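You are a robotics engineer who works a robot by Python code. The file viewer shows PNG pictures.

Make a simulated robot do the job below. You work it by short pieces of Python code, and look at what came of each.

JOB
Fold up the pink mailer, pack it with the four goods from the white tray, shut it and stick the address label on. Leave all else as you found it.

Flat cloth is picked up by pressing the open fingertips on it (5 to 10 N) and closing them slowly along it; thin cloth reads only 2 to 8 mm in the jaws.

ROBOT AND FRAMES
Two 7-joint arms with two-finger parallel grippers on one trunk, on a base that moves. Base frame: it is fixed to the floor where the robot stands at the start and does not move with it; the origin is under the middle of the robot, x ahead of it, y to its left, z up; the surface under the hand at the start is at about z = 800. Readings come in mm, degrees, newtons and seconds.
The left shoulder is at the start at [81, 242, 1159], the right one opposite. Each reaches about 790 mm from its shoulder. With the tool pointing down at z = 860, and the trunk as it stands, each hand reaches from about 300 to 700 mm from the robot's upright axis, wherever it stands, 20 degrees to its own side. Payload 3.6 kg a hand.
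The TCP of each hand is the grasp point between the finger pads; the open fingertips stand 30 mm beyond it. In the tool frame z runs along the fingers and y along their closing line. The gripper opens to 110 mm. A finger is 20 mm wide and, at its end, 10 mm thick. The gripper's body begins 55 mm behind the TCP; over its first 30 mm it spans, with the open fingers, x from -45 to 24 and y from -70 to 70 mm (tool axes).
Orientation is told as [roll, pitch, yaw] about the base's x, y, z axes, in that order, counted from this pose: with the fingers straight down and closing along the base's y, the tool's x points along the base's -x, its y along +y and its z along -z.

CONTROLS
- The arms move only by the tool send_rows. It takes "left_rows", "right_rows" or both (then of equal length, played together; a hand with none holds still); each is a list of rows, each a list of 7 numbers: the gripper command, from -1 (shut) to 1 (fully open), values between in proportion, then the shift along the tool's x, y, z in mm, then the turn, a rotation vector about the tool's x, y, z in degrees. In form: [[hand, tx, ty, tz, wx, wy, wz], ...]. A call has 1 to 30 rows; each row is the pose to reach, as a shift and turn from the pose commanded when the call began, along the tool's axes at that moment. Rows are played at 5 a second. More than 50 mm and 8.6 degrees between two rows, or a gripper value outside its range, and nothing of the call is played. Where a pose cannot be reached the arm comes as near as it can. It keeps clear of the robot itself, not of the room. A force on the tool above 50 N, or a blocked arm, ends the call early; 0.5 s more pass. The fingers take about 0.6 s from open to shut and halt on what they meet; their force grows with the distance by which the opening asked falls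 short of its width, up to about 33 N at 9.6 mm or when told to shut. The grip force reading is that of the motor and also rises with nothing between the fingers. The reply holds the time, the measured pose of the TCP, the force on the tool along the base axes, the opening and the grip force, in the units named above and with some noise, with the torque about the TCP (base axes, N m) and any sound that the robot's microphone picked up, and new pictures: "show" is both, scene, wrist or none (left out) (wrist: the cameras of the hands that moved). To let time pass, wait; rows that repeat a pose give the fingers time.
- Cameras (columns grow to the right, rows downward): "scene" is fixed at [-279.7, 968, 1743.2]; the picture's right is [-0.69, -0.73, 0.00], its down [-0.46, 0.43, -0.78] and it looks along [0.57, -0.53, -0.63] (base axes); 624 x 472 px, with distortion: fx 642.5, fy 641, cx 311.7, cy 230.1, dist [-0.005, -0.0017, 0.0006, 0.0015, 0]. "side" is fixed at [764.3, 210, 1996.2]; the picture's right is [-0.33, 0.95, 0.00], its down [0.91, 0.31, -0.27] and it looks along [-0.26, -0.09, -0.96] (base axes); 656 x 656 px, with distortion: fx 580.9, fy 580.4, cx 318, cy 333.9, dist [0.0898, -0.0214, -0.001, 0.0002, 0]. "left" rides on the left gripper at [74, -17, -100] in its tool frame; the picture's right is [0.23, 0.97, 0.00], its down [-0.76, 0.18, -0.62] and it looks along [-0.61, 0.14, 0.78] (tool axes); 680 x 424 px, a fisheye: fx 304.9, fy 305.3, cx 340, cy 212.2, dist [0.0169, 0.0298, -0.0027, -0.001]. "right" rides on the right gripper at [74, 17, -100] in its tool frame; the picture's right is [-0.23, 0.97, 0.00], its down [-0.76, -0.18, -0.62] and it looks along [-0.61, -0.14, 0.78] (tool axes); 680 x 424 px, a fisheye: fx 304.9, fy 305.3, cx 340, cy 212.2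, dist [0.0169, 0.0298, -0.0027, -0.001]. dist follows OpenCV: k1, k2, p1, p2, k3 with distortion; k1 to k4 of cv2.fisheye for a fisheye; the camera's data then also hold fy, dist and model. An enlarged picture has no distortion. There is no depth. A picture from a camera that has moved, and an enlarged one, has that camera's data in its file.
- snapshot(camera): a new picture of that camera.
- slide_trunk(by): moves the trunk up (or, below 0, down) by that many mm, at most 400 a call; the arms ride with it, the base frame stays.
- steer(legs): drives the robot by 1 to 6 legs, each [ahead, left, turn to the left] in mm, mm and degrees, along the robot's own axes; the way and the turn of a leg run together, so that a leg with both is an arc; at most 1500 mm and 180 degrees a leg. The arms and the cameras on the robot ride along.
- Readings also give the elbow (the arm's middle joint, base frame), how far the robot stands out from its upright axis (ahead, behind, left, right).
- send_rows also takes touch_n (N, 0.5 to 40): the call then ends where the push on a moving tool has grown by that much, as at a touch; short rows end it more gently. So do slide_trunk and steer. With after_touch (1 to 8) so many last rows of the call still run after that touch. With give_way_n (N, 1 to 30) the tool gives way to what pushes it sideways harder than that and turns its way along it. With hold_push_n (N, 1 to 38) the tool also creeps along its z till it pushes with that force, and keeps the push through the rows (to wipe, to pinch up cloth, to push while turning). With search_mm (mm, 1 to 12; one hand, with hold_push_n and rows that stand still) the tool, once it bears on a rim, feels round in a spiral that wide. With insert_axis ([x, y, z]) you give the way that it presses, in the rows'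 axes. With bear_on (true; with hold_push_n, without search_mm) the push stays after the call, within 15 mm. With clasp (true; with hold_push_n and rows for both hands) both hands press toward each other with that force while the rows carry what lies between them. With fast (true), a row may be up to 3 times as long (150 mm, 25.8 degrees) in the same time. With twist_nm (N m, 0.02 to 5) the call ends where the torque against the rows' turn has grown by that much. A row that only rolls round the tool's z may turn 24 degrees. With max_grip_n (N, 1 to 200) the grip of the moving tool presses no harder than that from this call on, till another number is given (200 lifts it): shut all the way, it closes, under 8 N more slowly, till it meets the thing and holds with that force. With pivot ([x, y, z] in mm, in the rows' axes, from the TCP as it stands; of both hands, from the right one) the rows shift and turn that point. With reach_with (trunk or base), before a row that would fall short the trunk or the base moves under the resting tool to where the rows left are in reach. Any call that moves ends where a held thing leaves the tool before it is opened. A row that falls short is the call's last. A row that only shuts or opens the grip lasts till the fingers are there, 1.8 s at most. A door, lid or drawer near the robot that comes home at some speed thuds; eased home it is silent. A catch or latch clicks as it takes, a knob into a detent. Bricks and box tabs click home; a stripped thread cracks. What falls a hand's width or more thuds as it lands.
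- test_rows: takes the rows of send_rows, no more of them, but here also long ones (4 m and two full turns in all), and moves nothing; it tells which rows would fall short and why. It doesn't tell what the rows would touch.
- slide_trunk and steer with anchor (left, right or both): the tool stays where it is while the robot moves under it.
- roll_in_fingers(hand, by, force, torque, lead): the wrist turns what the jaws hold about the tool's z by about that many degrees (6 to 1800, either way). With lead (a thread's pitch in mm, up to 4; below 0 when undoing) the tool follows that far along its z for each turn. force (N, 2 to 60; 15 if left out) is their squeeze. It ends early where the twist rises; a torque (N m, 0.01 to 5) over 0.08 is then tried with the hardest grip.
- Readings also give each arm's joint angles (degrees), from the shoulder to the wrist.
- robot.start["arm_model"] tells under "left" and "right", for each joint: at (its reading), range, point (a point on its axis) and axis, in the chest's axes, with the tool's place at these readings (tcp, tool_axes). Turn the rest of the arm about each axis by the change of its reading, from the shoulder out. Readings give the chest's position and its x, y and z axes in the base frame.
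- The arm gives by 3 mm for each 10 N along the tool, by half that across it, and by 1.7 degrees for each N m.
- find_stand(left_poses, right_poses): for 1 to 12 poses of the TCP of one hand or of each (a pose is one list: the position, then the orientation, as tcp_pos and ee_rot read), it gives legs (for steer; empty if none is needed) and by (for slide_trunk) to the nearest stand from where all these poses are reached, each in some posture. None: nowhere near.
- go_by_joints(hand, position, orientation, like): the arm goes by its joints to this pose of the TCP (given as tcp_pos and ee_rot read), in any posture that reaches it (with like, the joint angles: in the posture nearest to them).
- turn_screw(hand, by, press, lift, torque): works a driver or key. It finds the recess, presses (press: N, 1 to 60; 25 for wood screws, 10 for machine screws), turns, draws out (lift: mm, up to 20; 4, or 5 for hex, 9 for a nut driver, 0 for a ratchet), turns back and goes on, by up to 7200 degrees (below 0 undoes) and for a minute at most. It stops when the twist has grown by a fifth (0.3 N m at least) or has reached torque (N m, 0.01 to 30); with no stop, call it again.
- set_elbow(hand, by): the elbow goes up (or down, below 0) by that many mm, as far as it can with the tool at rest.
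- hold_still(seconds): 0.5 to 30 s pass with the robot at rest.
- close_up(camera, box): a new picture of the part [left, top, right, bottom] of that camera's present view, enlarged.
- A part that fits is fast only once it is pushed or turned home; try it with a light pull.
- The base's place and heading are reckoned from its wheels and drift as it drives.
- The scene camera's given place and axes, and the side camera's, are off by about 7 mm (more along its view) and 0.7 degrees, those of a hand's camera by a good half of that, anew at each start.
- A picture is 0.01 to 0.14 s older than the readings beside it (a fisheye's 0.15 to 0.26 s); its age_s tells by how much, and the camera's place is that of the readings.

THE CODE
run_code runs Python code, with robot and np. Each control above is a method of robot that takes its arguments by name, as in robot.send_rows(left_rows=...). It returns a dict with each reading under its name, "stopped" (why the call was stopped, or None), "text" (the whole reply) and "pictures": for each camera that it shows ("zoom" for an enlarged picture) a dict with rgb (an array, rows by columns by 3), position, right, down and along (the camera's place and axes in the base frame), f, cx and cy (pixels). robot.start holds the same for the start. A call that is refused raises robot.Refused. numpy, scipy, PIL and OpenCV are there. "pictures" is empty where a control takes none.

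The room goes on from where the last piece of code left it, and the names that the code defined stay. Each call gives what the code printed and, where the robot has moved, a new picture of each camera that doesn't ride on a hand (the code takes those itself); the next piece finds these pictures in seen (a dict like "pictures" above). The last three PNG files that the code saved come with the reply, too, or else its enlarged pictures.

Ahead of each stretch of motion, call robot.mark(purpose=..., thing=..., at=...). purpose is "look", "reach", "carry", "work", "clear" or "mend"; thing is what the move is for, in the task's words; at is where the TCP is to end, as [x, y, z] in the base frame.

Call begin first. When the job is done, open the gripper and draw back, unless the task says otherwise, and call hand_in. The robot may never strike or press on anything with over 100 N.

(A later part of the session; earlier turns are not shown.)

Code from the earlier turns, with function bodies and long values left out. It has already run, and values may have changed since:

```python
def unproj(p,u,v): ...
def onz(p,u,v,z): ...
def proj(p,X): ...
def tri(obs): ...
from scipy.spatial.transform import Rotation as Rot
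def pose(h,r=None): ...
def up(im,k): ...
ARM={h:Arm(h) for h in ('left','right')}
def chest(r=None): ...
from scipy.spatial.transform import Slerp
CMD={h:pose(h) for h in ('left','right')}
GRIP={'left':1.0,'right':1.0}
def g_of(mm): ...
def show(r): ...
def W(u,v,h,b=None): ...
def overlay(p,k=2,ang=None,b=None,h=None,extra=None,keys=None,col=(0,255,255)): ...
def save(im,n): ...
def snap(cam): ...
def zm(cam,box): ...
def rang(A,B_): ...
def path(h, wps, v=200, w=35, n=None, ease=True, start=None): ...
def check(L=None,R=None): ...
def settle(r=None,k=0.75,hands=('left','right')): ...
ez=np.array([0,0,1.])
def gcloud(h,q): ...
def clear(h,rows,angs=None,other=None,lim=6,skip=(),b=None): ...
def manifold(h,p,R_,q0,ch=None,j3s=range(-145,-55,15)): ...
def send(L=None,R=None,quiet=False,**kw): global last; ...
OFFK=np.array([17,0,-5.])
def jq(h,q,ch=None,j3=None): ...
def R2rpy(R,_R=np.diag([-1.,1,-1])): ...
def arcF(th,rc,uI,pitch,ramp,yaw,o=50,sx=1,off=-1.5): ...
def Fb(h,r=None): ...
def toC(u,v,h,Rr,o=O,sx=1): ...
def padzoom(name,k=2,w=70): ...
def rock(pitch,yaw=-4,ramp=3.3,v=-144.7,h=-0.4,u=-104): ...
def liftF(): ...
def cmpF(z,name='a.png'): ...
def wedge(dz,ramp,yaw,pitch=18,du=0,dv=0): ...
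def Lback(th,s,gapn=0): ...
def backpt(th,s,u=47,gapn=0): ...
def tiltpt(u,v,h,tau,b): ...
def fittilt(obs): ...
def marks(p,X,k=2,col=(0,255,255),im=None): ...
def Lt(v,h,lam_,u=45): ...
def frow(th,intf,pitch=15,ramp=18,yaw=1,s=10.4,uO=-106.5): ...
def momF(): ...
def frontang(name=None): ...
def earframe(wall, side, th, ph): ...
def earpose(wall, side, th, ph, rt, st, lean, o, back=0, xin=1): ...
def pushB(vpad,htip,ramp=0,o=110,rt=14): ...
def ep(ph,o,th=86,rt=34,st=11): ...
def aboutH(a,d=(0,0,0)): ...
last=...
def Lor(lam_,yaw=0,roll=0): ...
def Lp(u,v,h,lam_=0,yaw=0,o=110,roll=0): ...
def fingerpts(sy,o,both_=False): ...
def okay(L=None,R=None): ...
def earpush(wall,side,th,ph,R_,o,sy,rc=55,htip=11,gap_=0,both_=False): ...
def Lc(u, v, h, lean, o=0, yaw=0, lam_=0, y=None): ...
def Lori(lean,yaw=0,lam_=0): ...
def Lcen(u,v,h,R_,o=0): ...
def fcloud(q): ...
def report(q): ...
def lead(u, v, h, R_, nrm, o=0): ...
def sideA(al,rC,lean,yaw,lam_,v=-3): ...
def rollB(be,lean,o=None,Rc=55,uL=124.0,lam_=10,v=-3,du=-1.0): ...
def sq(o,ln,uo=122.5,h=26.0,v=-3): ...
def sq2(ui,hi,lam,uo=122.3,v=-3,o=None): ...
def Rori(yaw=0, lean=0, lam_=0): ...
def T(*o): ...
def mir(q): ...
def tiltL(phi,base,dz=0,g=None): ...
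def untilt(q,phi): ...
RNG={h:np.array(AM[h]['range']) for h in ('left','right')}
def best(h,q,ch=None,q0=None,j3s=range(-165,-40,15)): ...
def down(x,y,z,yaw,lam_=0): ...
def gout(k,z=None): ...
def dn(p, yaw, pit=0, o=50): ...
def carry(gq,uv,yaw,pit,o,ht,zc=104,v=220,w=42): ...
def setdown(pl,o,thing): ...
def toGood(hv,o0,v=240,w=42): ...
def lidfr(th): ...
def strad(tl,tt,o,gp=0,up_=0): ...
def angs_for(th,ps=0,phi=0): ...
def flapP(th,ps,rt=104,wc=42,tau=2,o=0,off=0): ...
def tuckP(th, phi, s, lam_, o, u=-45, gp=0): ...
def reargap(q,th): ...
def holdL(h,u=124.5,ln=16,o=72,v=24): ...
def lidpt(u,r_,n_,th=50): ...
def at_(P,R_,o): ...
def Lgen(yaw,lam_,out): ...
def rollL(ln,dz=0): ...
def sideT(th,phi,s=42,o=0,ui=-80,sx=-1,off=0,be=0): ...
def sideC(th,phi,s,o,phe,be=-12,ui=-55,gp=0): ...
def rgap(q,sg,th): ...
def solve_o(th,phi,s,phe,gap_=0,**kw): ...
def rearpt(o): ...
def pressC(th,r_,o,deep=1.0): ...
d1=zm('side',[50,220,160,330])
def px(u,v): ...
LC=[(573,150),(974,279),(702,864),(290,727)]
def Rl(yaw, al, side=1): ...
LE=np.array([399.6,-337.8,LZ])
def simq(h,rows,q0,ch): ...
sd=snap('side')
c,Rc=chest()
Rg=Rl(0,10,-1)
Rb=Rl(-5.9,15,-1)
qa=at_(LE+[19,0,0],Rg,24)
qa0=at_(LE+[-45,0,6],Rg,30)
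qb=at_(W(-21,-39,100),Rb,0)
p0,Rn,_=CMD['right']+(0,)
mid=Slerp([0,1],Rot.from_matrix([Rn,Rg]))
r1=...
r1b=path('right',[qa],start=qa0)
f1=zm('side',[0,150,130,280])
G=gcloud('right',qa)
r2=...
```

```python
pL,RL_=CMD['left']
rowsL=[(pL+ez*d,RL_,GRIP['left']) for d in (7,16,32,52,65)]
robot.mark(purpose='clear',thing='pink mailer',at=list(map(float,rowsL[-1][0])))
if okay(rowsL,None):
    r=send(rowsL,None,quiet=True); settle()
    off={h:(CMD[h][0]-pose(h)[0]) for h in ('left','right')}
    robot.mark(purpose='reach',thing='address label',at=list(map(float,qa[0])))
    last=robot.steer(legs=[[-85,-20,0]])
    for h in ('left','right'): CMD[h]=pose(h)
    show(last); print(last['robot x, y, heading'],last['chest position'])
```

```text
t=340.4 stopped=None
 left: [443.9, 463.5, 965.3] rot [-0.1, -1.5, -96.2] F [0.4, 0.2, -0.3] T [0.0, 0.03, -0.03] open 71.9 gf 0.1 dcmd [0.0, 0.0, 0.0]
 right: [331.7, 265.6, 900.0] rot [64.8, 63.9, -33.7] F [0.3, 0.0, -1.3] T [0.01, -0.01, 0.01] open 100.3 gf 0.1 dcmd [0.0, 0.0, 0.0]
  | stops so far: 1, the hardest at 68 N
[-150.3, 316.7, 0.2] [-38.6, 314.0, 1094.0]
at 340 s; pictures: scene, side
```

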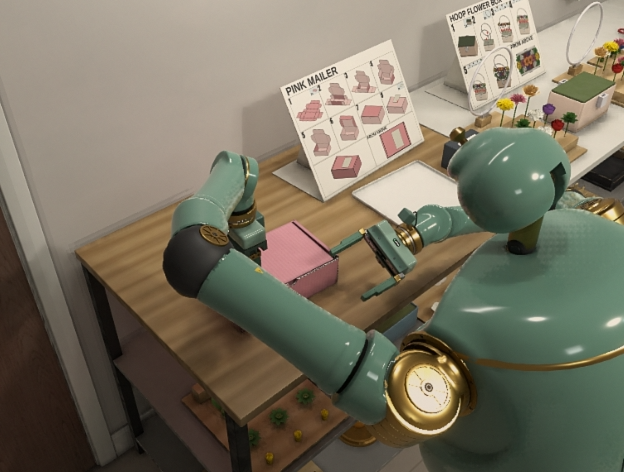

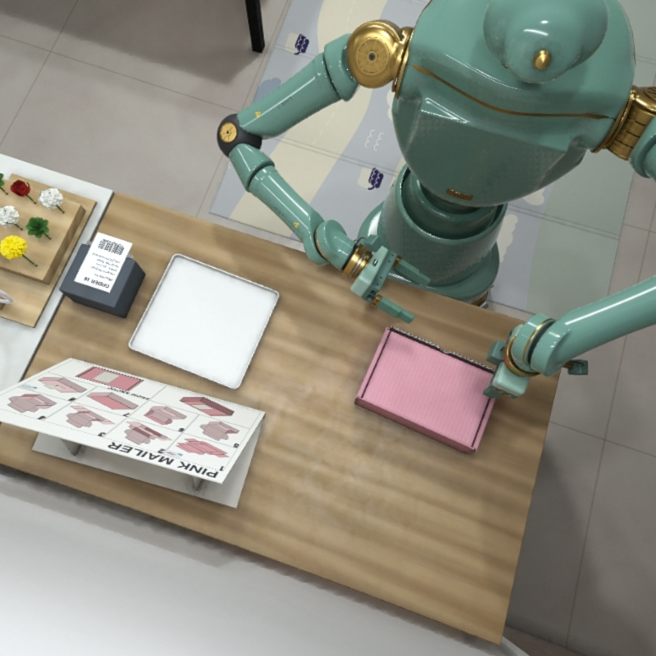

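```python
p0,Rn=CMD['right']; mid=Slerp([0,1],Rot.from_matrix([Rn,Rg]))
qa0=at_(LE+[-35,0,6],Rg,30)
r1=path('right',[(p0+[10,-90,40],mid(0.17).as_matrix(),g_of(85)),([345,-60,950],mid(0.6).as_matrix(),g_of(50)),([315,-280,912],mid(0.96).as_matrix(),g_of(30)),qa0],v=260,w=40)
r1b=path('right',[qa],start=qa0)
print(len(r1),check(None,r1+r1b))
for xm,zm_ in ((400,930),(420,940)):
    r2=path('right',[(qa[0]+[-25,5,45],Rg,-1),([xm-20,-150,zm_+5],Rg,-1),([xm,40,zm_],Rg,-1),([xm,200,zm_+10],Rb,-1),(qb[0]+[0,-30,30],Rb,-1),qb,(qb[0]-Rb[:,2]*35,Rb,-1)],start=qa,v=260)
    print(xm,zm_,check(None,r1+r1b+r2))
for o in simq('right',r1+r1b+r2,last['right_joint angles'],chest())[::3]: print(o[0].round(0),o[1].round(0),o[2].round(0))
clear('right',r1,angs=angs_for(-1,90,90),lim=15)
print(min(gcloud('right',q)[:,2].min() for q in r1))
b=zm('scene',[430,110,490,180]); save(b['rgb'],'a.png')
```

```text
20 every row is in reach
400 930 every row is in reach
420 940 every row is in reach
[ 55.  53. -61. 119. -68.  27. -89.] [ 106. -160.  943.] [278.  72. 941.]
[ 31.  60. -34. 122. -41.  27. -98.] [  30. -191.  937.] [253.  -6. 939.]
[   3.   60.   -6.  122.  -22.   29. -101.] [ -44. -196.  929.] [217. -72. 920.]
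[-15.  57.  15. 121.  -9.  28. -92.] [ -99. -193.  933.] [ 182. -127.  915.]
[-29.  55.  30. 118.   3.  22. -78.] [-137. -193.  953.] [ 151. -180.  923.]
[-44.  57.  45. 112.  14.  18. -61.] [-164. -200.  992.] [ 117. -237.  933.]
[-55.  68.  48.  92.  21.  23. -47.] [-126. -226. 1038.] [ 124. -324.  929.]
[-34.  80.  24.  79.  35.  25. -54.] [ -56. -237. 1044.] [ 185. -338.  918.]
[-59.  74.  56.  92.  19.  16. -36.] [-100. -234. 1056.] [ 162. -321.  969.]
[-32.  68.  39. 114.  24. -14. -34.] [-101. -223. 1004.] [ 187. -203.  982.]
[ -3.  62.  10. 128.  16. -41. -21.] [ -57. -207.  949.] [205. -87. 982.]
[ 20.  47. -15. 134.  13. -65. -21.] [   7. -151.  877.] [216.  22. 978.]
[ 32.  23. -31. 134.   8. -91. -22.] [ 70. -35. 819.] [218. 143. 993.]
[  38.    3.  -44.  123.   -4. -103.  -18.] [101.  79. 813.] [ 221.  262. 1003.]
[  40.   -8.  -54.  104.  -16. -100.   -8.] [106. 141. 824.] [224. 364. 966.]
840.6108609330055
at 340 s; pictures: scene, side, a.png
```

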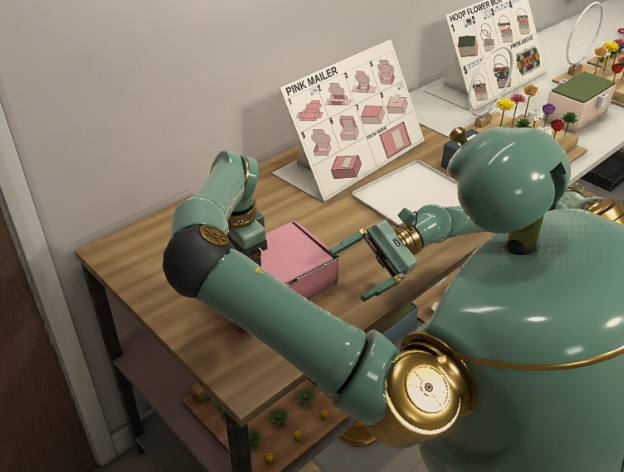

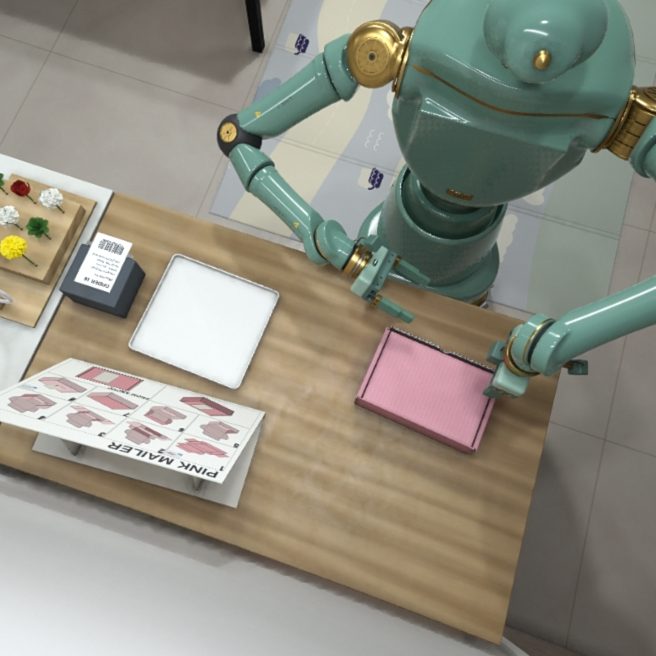

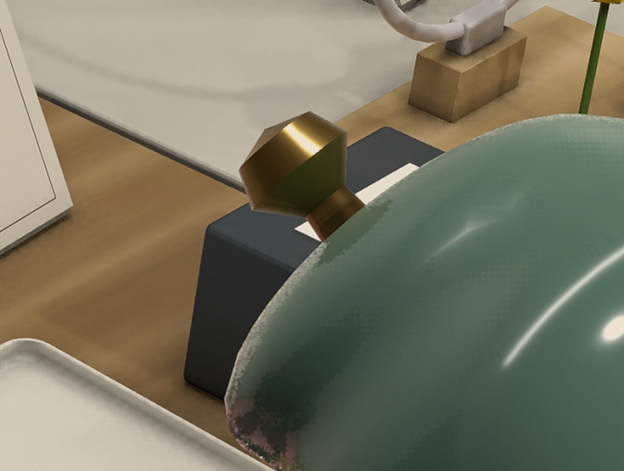

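```python
for sc,sdp in (((294,229),(702,864)),((411,163),(290,727))):
    X,e=tri([(b,*sc),(d1,*px(*sdp))]); print(X.round(1),np.round(e,1))
```

```text
[ 512.7 -301.4  873.3] [0. 0.]
[ 512.2 -377.8  873.1] [0.2 0.2]
at 340 s; pictures: none, as the robot has not moved
```

```python
LZ=873.2; Q=np.array([onz(d1,*px(*c),LZ) for c in LC]); print(Q.round(1)); LE=Q[:2].mean(0); print(LE, 'bar',onz(d1,*px(455,252),LZ).round(1),onz(d1,*px(980,422),LZ).round(1))
Rg=Rl(0,8,-1); mid=Slerp([0,1],Rot.from_matrix([Rn,Rg]))
qa0=at_(LE+[-32,0,5],Rg,30); qa=at_(LE+[19,0,0],Rg,24)
r1=path('right',[(p0+[10,-90,40],mid(0.17).as_matrix(),g_of(85)),([345,-60,950],mid(0.6).as_matrix(),g_of(50)),([315,-280,908],mid(0.96).as_matrix(),g_of(30)),qa0],v=260,w=40)
print(min(gcloud('right',q)[:,2].min() for q in r1))
robot.mark(purpose='reach',thing='address label',at=list(map(float,qa[0])))
if okay(None,r1):
    r=send(None,r1+[r1[-1]]); print(jq() if False else r['right_joint angles'],r['right_elbow'])
    c1=snap('right'); save(overlay(c1,2,keys=[],extra=Q),'a.png'); d4=zm('side',[60,170,200,310]); save(overlay(d4,2,keys=[],extra=np.array([pose('right')[0]+pose('right')[1]@np.array([sx*10,sy*25,30]) for sx in (-1,1) for sy in (-1,1)])),'b.png')
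```

```text
[[ 399.1 -376.4  873.2]
 [ 399.2 -300.8  873.2]
 [ 512.7 -301.4  873.2]
 [ 512.4 -377.6  873.2]]
[ 399.12953666 -338.60310102  873.2       ] bar [ 423.3 -387.8  873.2] [ 423.5 -289.1  873.2]
834.5747017320776
t=345.4 stopped=None
 left: [443.7, 463.3, 965.6] rot [-0.1, -1.5, -96.2] F [-0.1, -0.3, 0.0] T [0.03, -0.02, 0.05] open 71.9 gf 0.1 dcmd [-0.2, -0.2, 0.3]
 right: [333.9, -335.6, 883.8] rot [-81.8, 0.2, 89.5] F [0.0, -0.1, -1.6] T [0.04, 0.01, 0.0] open 30.1 gf 0.1 dcmd [-3.5, 3.0, 1.4]
  | right joints allow a turn about the tool's z of: [240.0, -180.0]
  | stops so far: 1, the hardest at 68 N
[-46.5, 67.6, 41.7, 87.6, 19.5, 25.4, -47.4] [-120.8, -222.9, 1022.7]
at 345 s; pictures: scene, side, a.png, b.png
```

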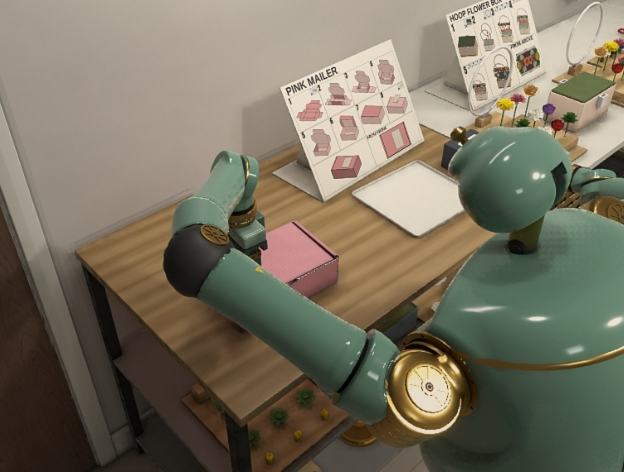

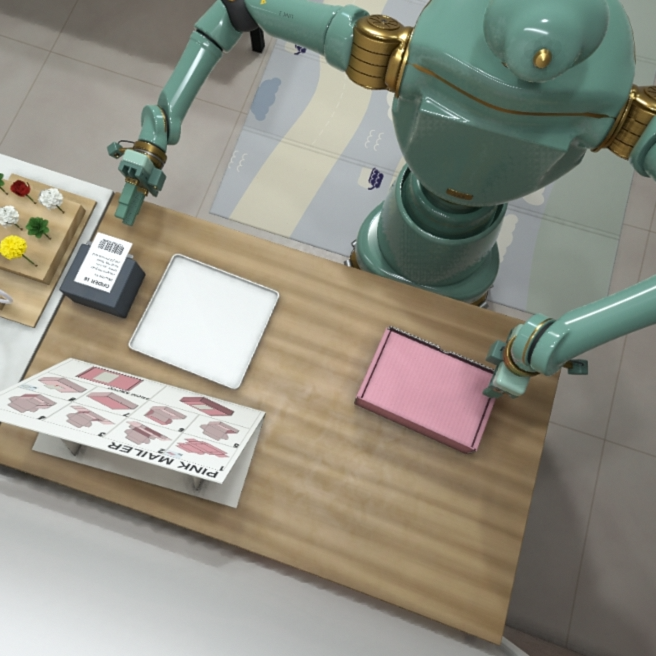

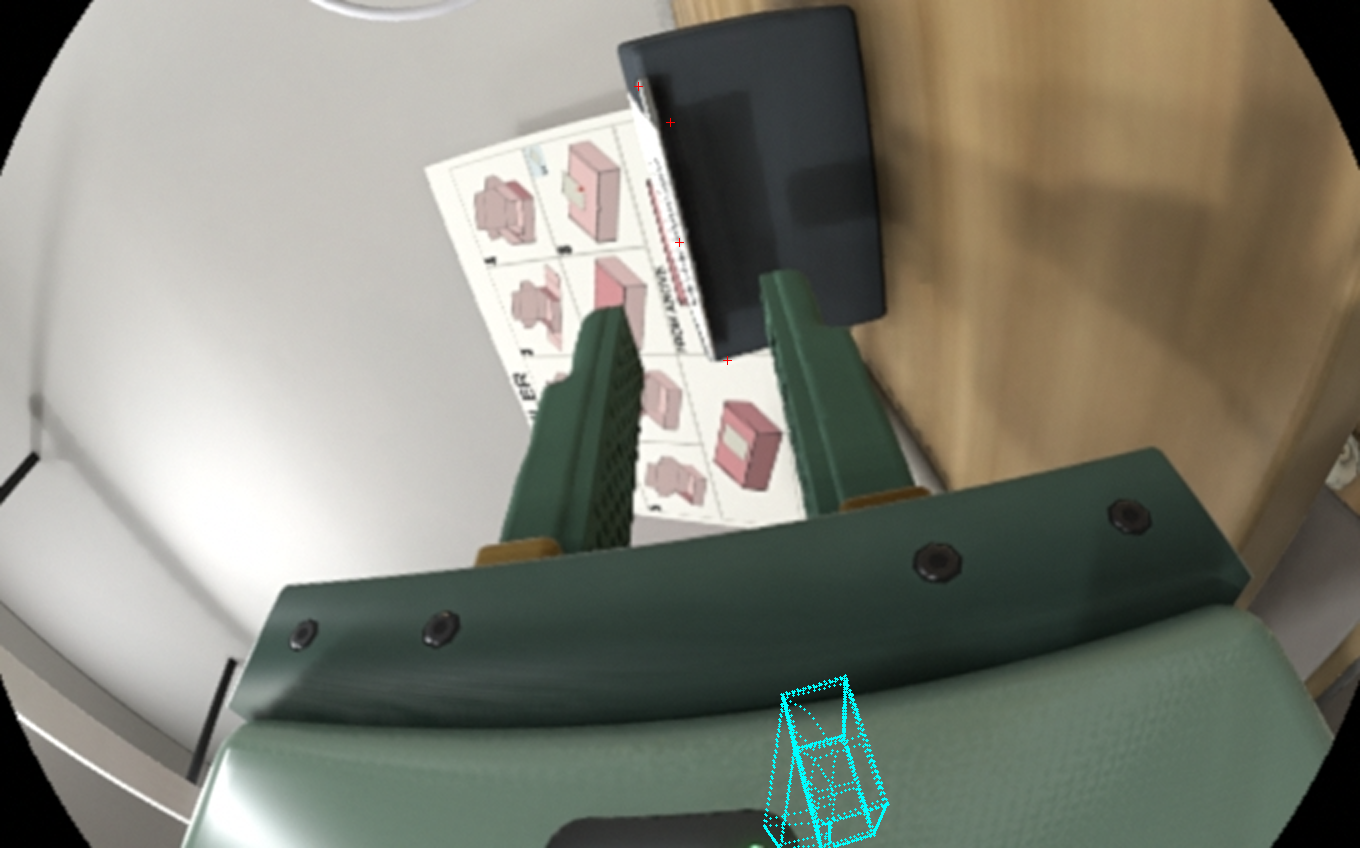

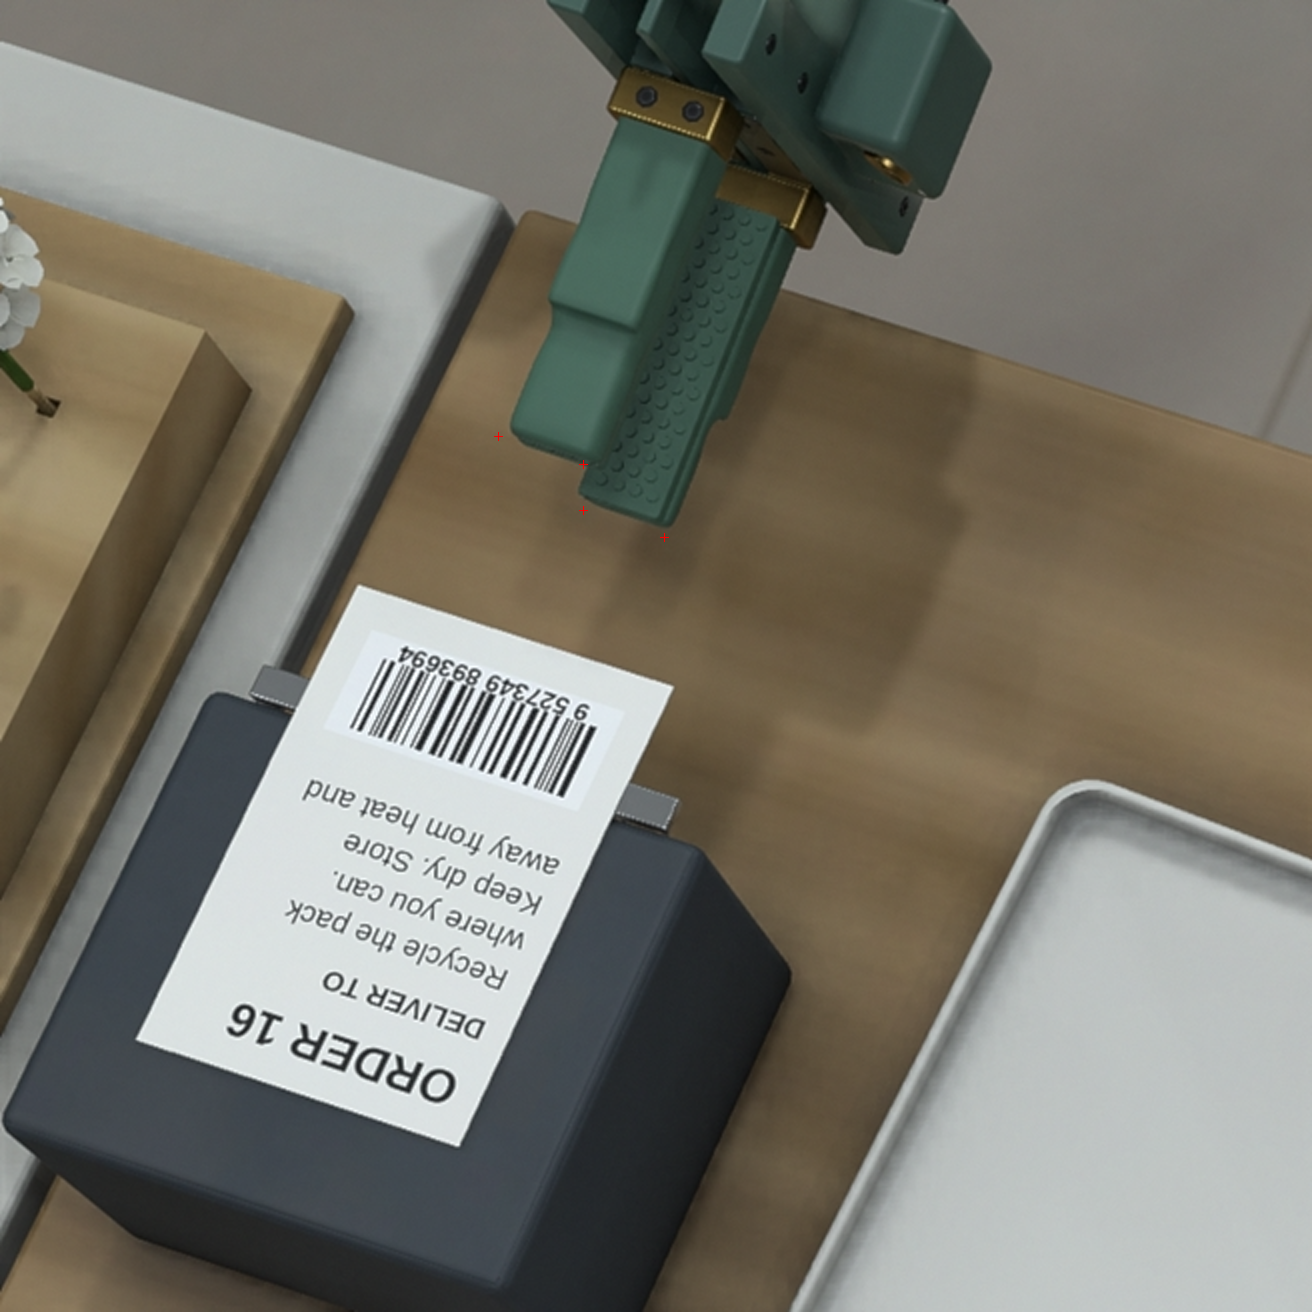

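```python
z1=zm('right',[220,20,480,200]); save(overlay(z1,2,keys=['lid'],extra=Q),'a.png')
```

```text
at 345 s; pictures: a.png
```

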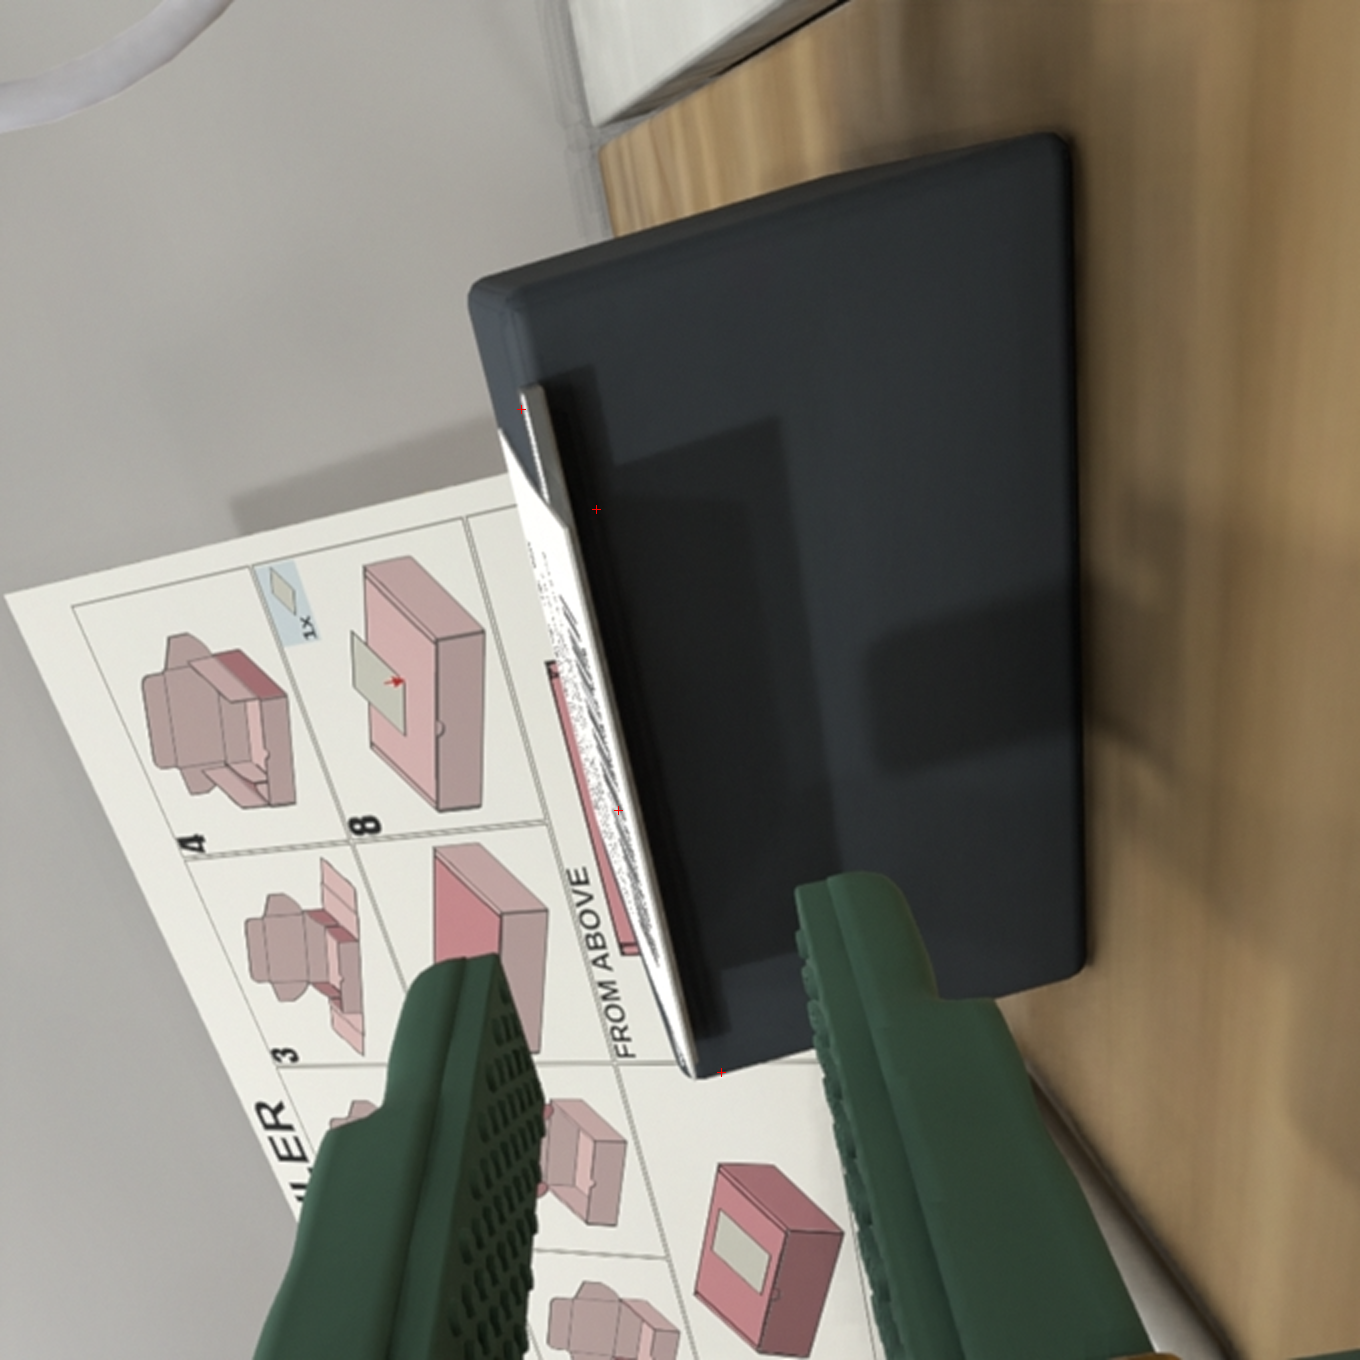

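```python
for hc,sdp in (((568,524),LC[0]),((699,1080),LC[1]),((500,429),LC[3])):
    X,e=tri([(z1,*px(*hc)),(d1,*px(*sdp))]); print(X.round(1),np.round(e,1))
print('dispenser foot',onz(z1,*px(1070,140),800).round(1),onz(z1,*px(1086,965),800).round(1))
# where the side camera puts the fingertips
pm,Rm=pose('right')
for nm,c_,uv in (('lower pad tip L',None,(668,521)),('lower pad tip R',None,(581,493))):
    print(nm,onz(d4,*px(*uv),(pm+Rm@[0,15*np.sign(-Rm[2,1]),30])[2]).round(1))
print((pm+Rm@[10,15*np.sign(-Rm[2,1]),30]).round(1),(pm+Rm@[-10,15*np.sign(-Rm[2,1]),30]).round(1))
print(proj(z1,[pm+Rm@[10,s*15,30] for s in (-1,1)])*2+0.5)
```

```text
[ 400.1 -375.2  876.4] [0.4 0.4]
[ 400.3 -299.5  876.4] [0.2 0.2]
[ 513.4 -375.3  877.7] [0.1 0.1]
dispenser foot [ 442.8 -395.1  800. ] [ 443.1 -274.9  800. ]
lower pad tip L [ 359.7 -321.9  864.7]
lower pad tip R [ 359.6 -343.1  864.7]
[ 361.4 -345.9  864.7] [ 361.5 -325.9  864.6]
[[509.8763771  927.07749218]
 [791.22019485 865.04038966]]
at 345 s; pictures: none, as the robot has not moved
```

```python
settle(hands=('right',),k=0.9)
LE=np.array([402.,-340.5,876.6]); Rg=Rl(0,2.5,-1)
qa=at_(LE+[19,0,0.3],Rg,14)
rows=path('right',[(at_(LE+[-8,0,0.8],Rg,20)[0],Rg,g_of(20)),qa],v=70,w=15)
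print(len(rows),min(gcloud('right',q)[:,2].min() for q in rows))
robot.mark(purpose='reach',thing='address label',at=list(map(float,qa[0])))
if okay(None,rows):
    r=send(None,rows); pm,Rm=pose('right'); print('tip',(pm+Rm[:,2]*30).round(1))
    z1=zm('right',[240,60,460,240]); save(up(z1['rgb'],2),'a.png'); d4=zm('side',[75,205,155,285]); save(d4['rgb'],'b.png')
```

```text
6 824.6609475174696
t=347.1 stopped=None
 left: [443.6, 463.2, 965.6] rot [0.0, -1.5, -96.2] F [-0.2, 0.6, -0.3] T [-0.01, 0.03, 0.01] open 71.9 gf 0.0 dcmd [-0.3, -0.3, 0.3]
 right: [388.1, -341.9, 879.0] rot [-87.7, 0.2, 90.1] F [0.6, 0.2, 0.3] T [-0.02, -0.01, -0.01] open 13.7 gf 0.1 dcmd [-2.9, -1.4, 0.8]
  | right joints allow a turn about the tool's z of: [240.0, -170.0]
  | stops so far: 1, the hardest at 68 N
tip [ 418.1 -341.9  877.8]
at 347 s; pictures: scene, side, a.png, b.png
```

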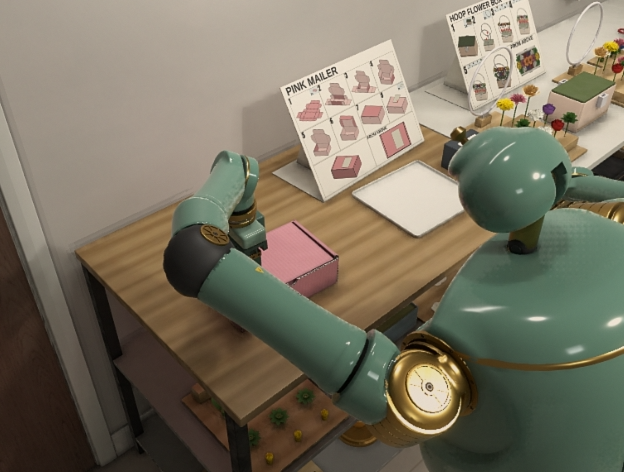

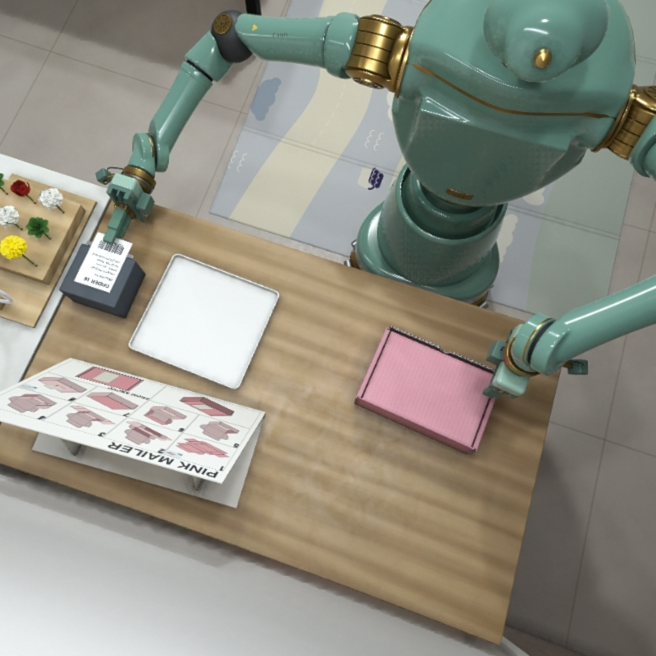

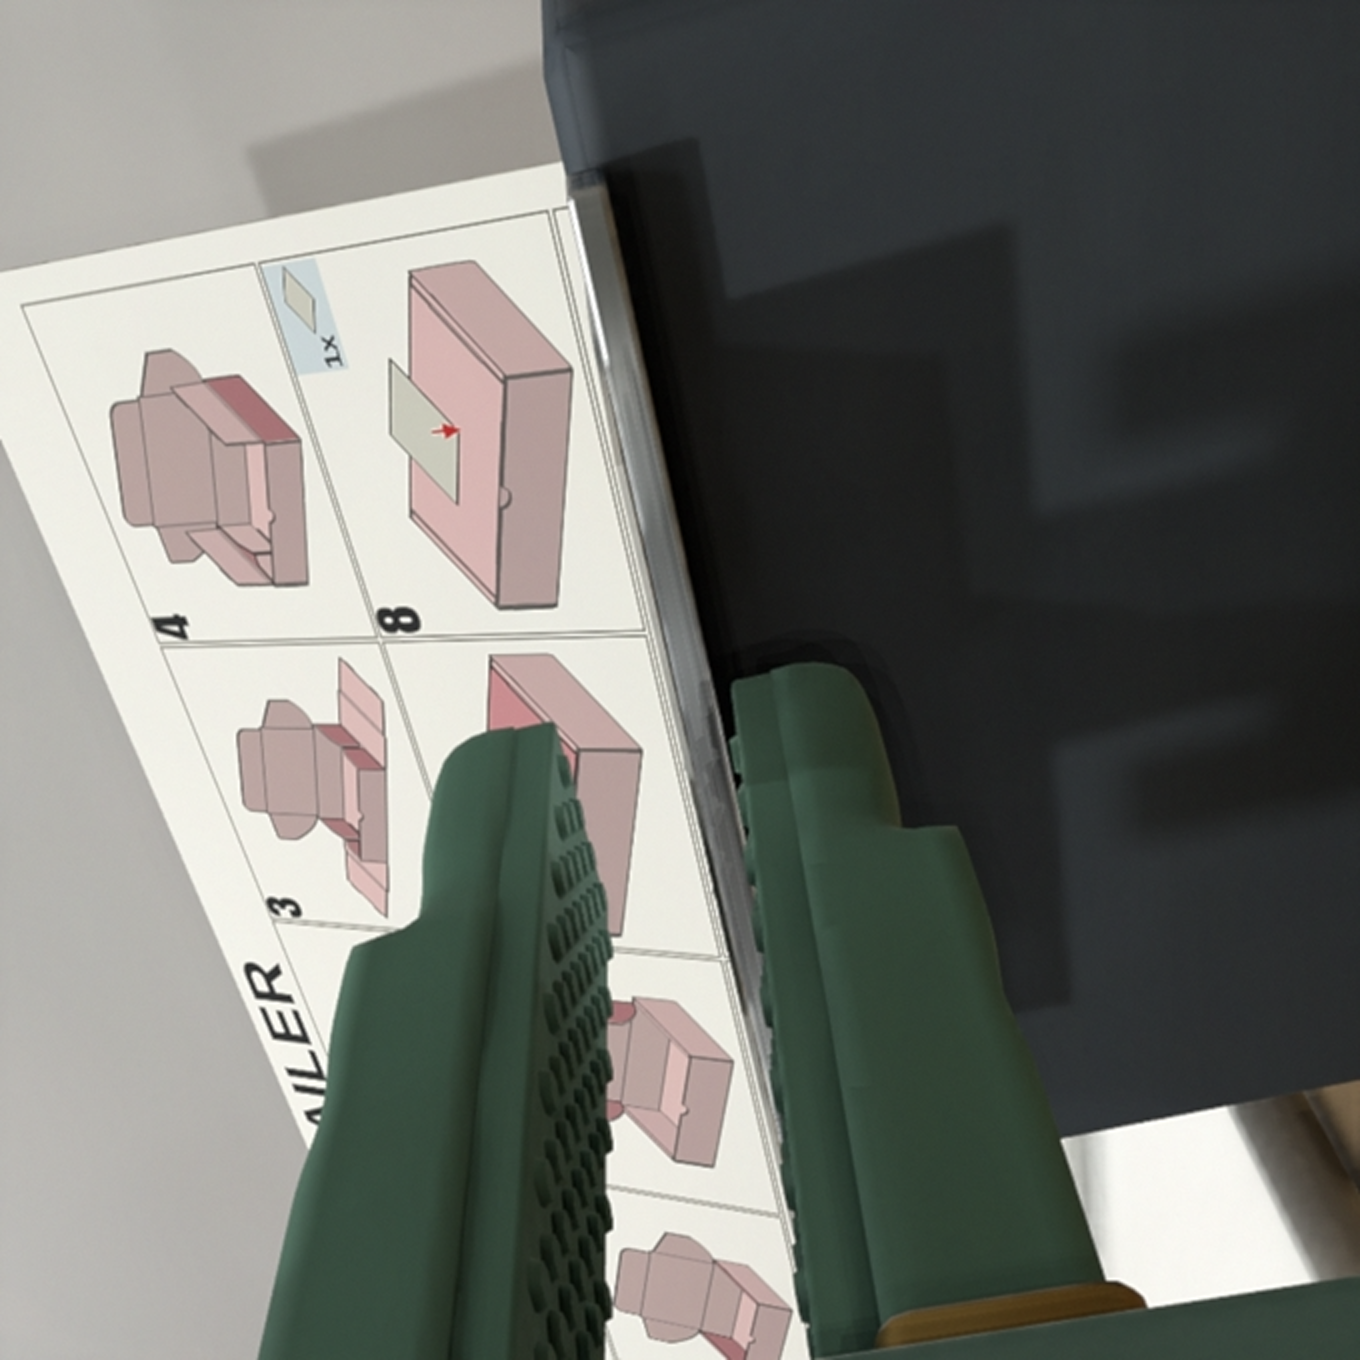

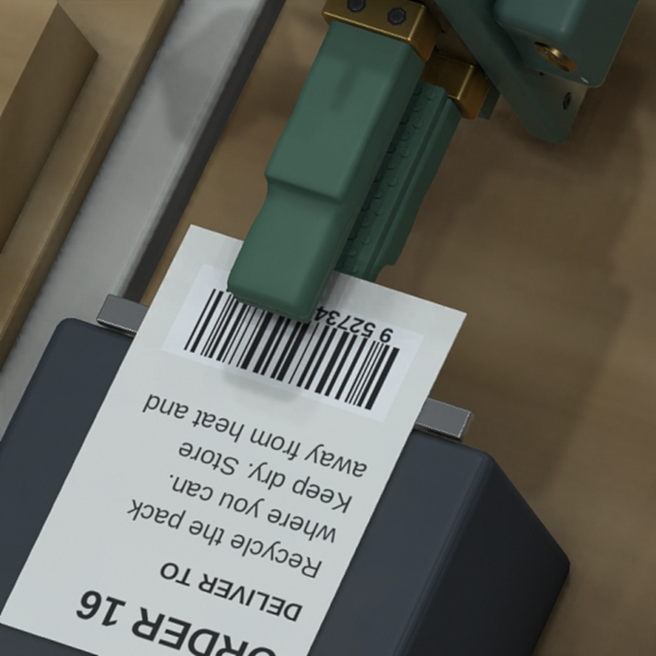

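```python
def onx(p,u,v,x):
    d=unproj(p,u,v)[0]; o=np.array(p['position']); return o+d*(x-o[0])/d[0]
print(z1['position'])
for uv in ((571,203),(645,570),(720,905),(607,190),(690,580)): print(uv,onx(z1,*px(*uv),426.3).round(1))
for uv in ((555,722),(732,680)): print('tip',uv,onx(z1,*px(*uv),pm[0]+28.5).round(1))
print('side: upper tip',onz(d4,232,291,885).round(1),onz(d4,312,320,885).round(1),'label',onz(d4,191,225,876.6).round(1),onz(d4,467,314,876.6).round(1))
```

```text
[ 292.3634421  -410.00137024  870.85866064]
(571, 203) [ 426.3 -386.3  874.3]
(645, 570) [ 426.3 -358.4  875. ]
(720, 905) [ 426.3 -324.8  875.2]
(607, 190) [ 426.3 -386.5  871.6]
(690, 580) [ 426.3 -356.6  871.6]
tip (555, 722) [ 416.6 -351.5  884.6]
tip (732, 680) [ 416.6 -351.6  869.9]
side: upper tip [ 416.2 -353.   885. ] [ 417.1 -330.9  885. ] label [ 400.3 -374.6  876.6] [ 400.5 -299.   876.6]
at 347 s; pictures: none, as the robot has not moved
```

```python
pc=CMD['right'][0]+[2.2,0,-0.7]
rows=[(pc,Rg,g_of(8)),(pc,Rg,g_of(2)),(pc,Rg,-1),(pc,Rg,-1)]
robot.mark(purpose='reach',thing='address label',at=list(map(float,pc)))
r=send(None,rows); pm,Rm=pose('right'); print('tip',(pm+Rm[:,2]*30).round(1))
z1=zm('right',[240,60,460,240]); save(z1['rgb'],'a.png'); d4=zm('side',[60,200,170,310]); save(d4['rgb'],'b.png')
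```

```text
t=349.0 stopped=None
 left: [444.1, 463.2, 965.3] rot [-0.1, -1.5, -96.1] F [0.5, 0.1, 0.6] T [0.0, 0.03, -0.01] open 71.9 gf 0.1 dcmd [0.2, -0.3, 0.0]
 right: [391.3, -341.1, 878.8] rot [-88.0, 0.0, 90.1] F [3.9, -1.6, 0.9] T [0.03, 0.0, -0.11] open 0.1 gf 33.0 dcmd [-1.9, -0.6, 1.3]
  | left_mean force: [0.11, -0.02, -0.18]
  | right_mean force: [1.77, -0.1, -0.11]
  | right joints allow a turn about the tool's z of: [240.0, -170.0]
  | stops so far: 1, the hardest at 68 N
tip [ 421.3 -341.   877.8]
at 349 s; pictures: scene, side, a.png, b.png
```

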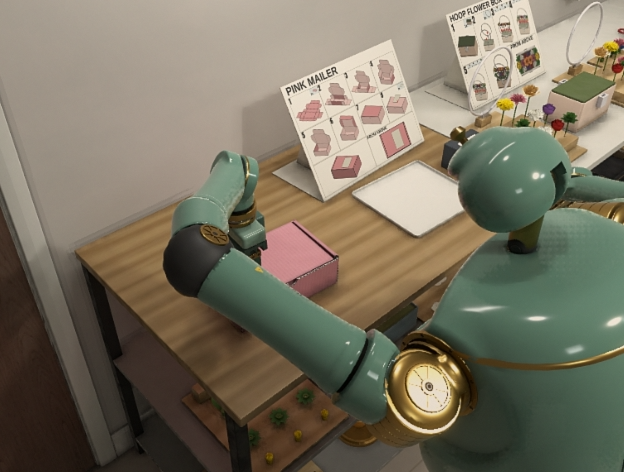

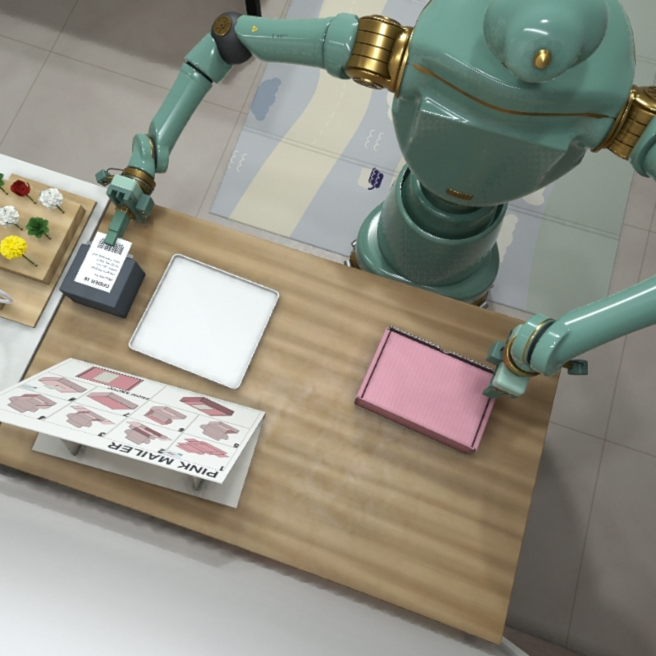

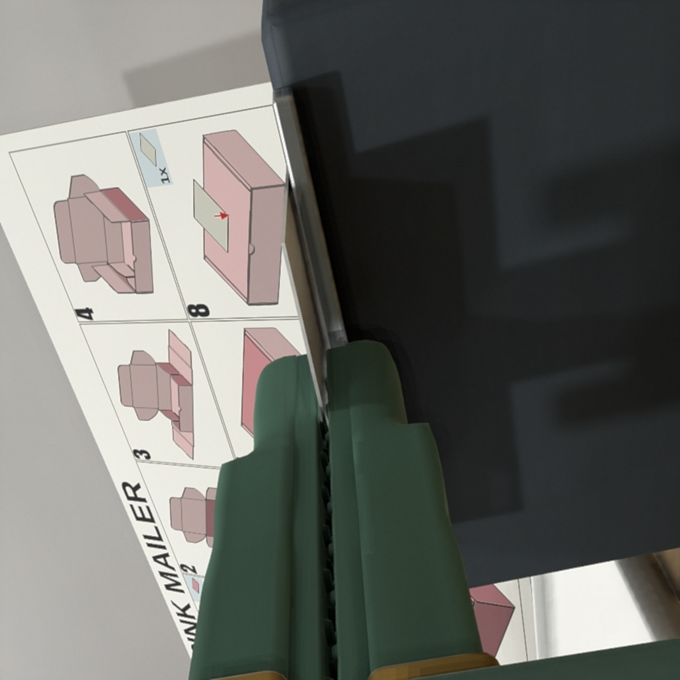

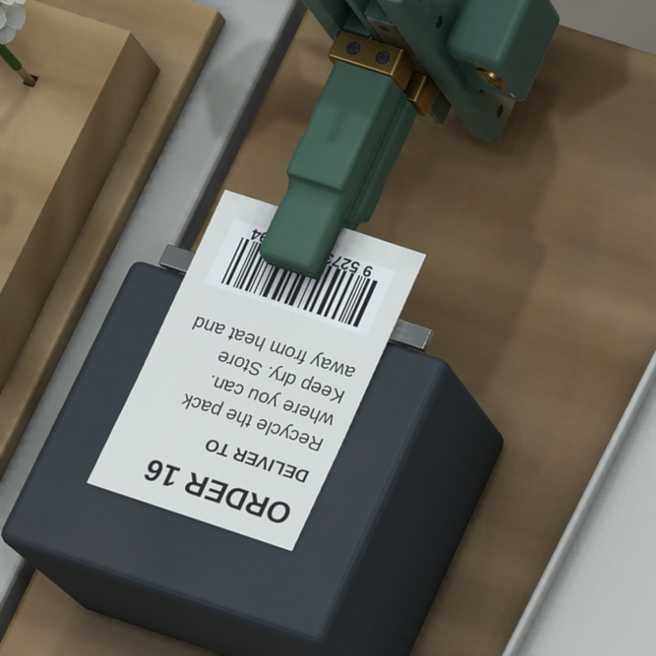

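```python
rows=[(pc+[0.3*i,0,3.5*i],Rg,-1) for i in range(1,7)]
robot.mark(purpose='work',thing='address label',at=list(map(float,rows[-1][0])))
if okay(None,rows):
    r=send(None,rows,touch_n=10); pm,Rm=pose('right'); print('tip',(pm+Rm[:,2]*30).round(1))
z1=zm('right',[240,60,460,240]); save(z1['rgb'],'a.png'); d4=zm('side',[55,200,165,310]); save(d4['rgb'],'b.png')
```

```text
t=350.5 stopped=None
 left: [443.6, 463.3, 965.6] rot [-0.1, -1.5, -96.2] F [0.7, 0.2, -0.4] T [-0.03, 0.01, -0.01] open 71.9 gf 0.1 dcmd [-0.3, -0.2, 0.3]
 right: [391.9, -339.2, 898.9] rot [-88.0, 0.0, 90.1] F [-0.3, 0.0, -0.7] T [0.01, 0.01, -0.03] open 0.2 gf 33.0 dcmd [-3.1, 1.3, 0.4]
  | right joints allow a turn about the tool's z of: [240.0, -170.0]
  | stops so far: 1, the hardest at 68 N
tip [ 421.9 -339.1  897.9]
at 351 s; pictures: scene, side, a.png, b.png
```

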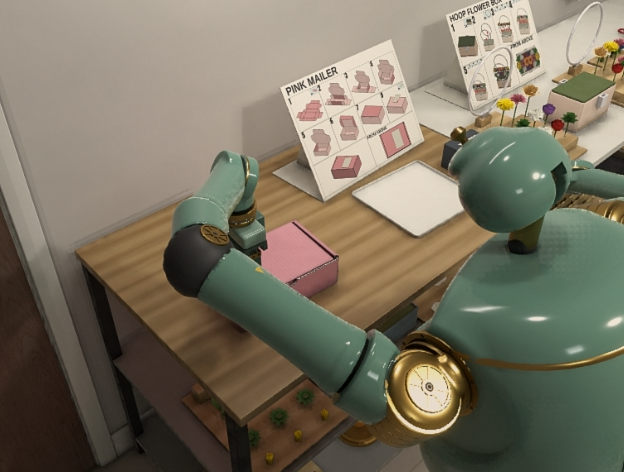

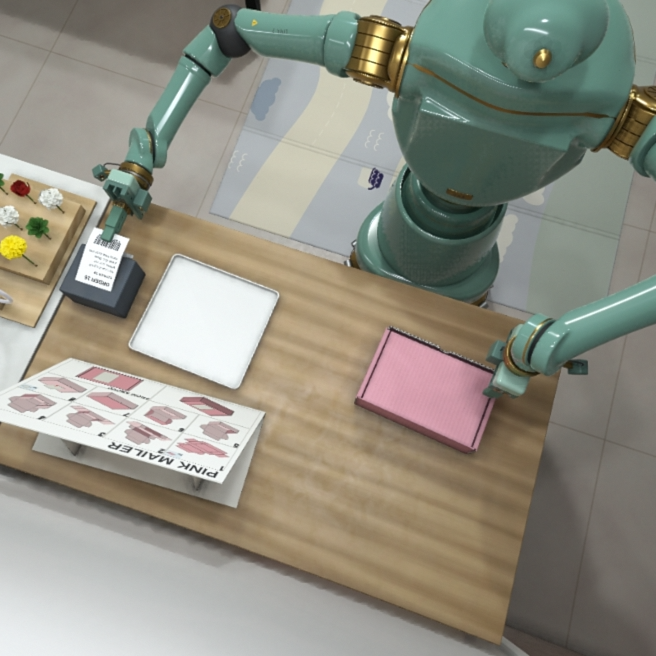

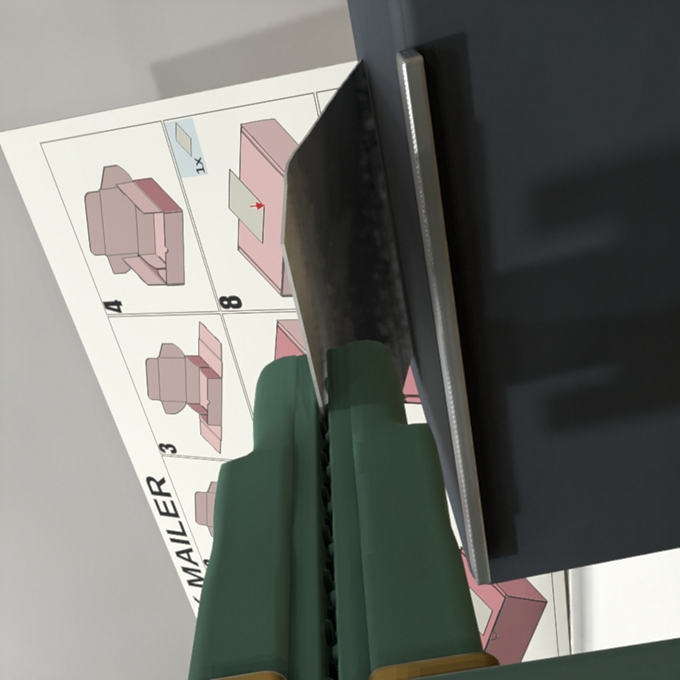

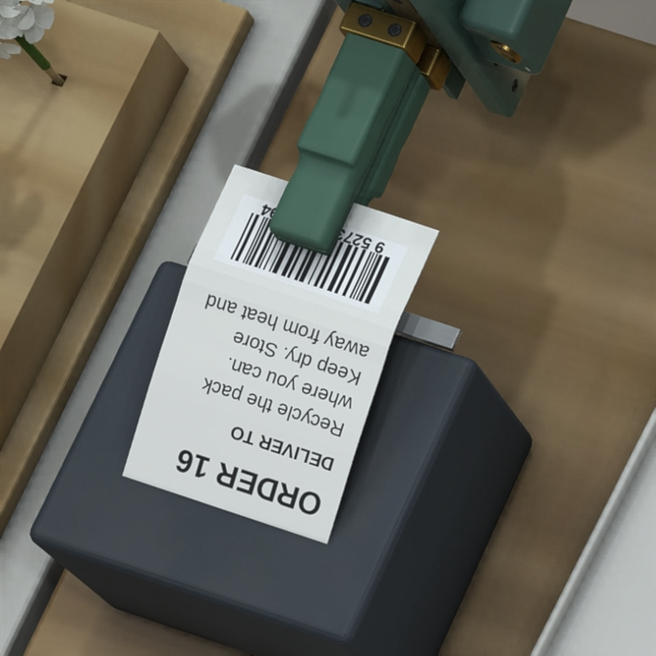

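```python
settle(hands=('right',),k=0.5)
pc2=CMD['right'][0]
rows=path('right',[(pc2+[0,3,30],Rg,-1),(pc2+[-3,30,62],Rg,-1)],v=90)
robot.mark(purpose='carry',thing='address label',at=list(map(float,qb[0])))
if okay(None,rows):
    r=send(None,rows); pm,Rm=pose('right'); print('tip',(pm+Rm[:,2]*30).round(1))
z1=zm('right',[220,20,500,240]); save(up(z1['rgb'],2),'a.png'); d4=zm('side',[55,195,165,305]); save(d4['rgb'],'b.png')
```

```text
t=352.5 stopped=None
 left: [443.7, 463.2, 965.5] rot [-0.1, -1.5, -96.2] F [0.4, 1.0, 0.0] T [-0.01, -0.01, -0.01] open 71.9 gf 0.1 dcmd [-0.2, -0.3, 0.2]
 right: [388.7, -312.1, 962.0] rot [-87.7, 0.0, 90.0] F [0.3, 0.4, -1.0] T [-0.03, -0.01, -0.02] open 0.2 gf 33.1 dcmd [-1.8, -2.2, 1.3]
  | right joints allow a turn about the tool's z of: [240.0, -200.0]
  | stops so far: 1, the hardest at 68 N
tip [ 418.7 -312.1  960.8]
at 353 s; pictures: scene, side, a.png, b.png
```

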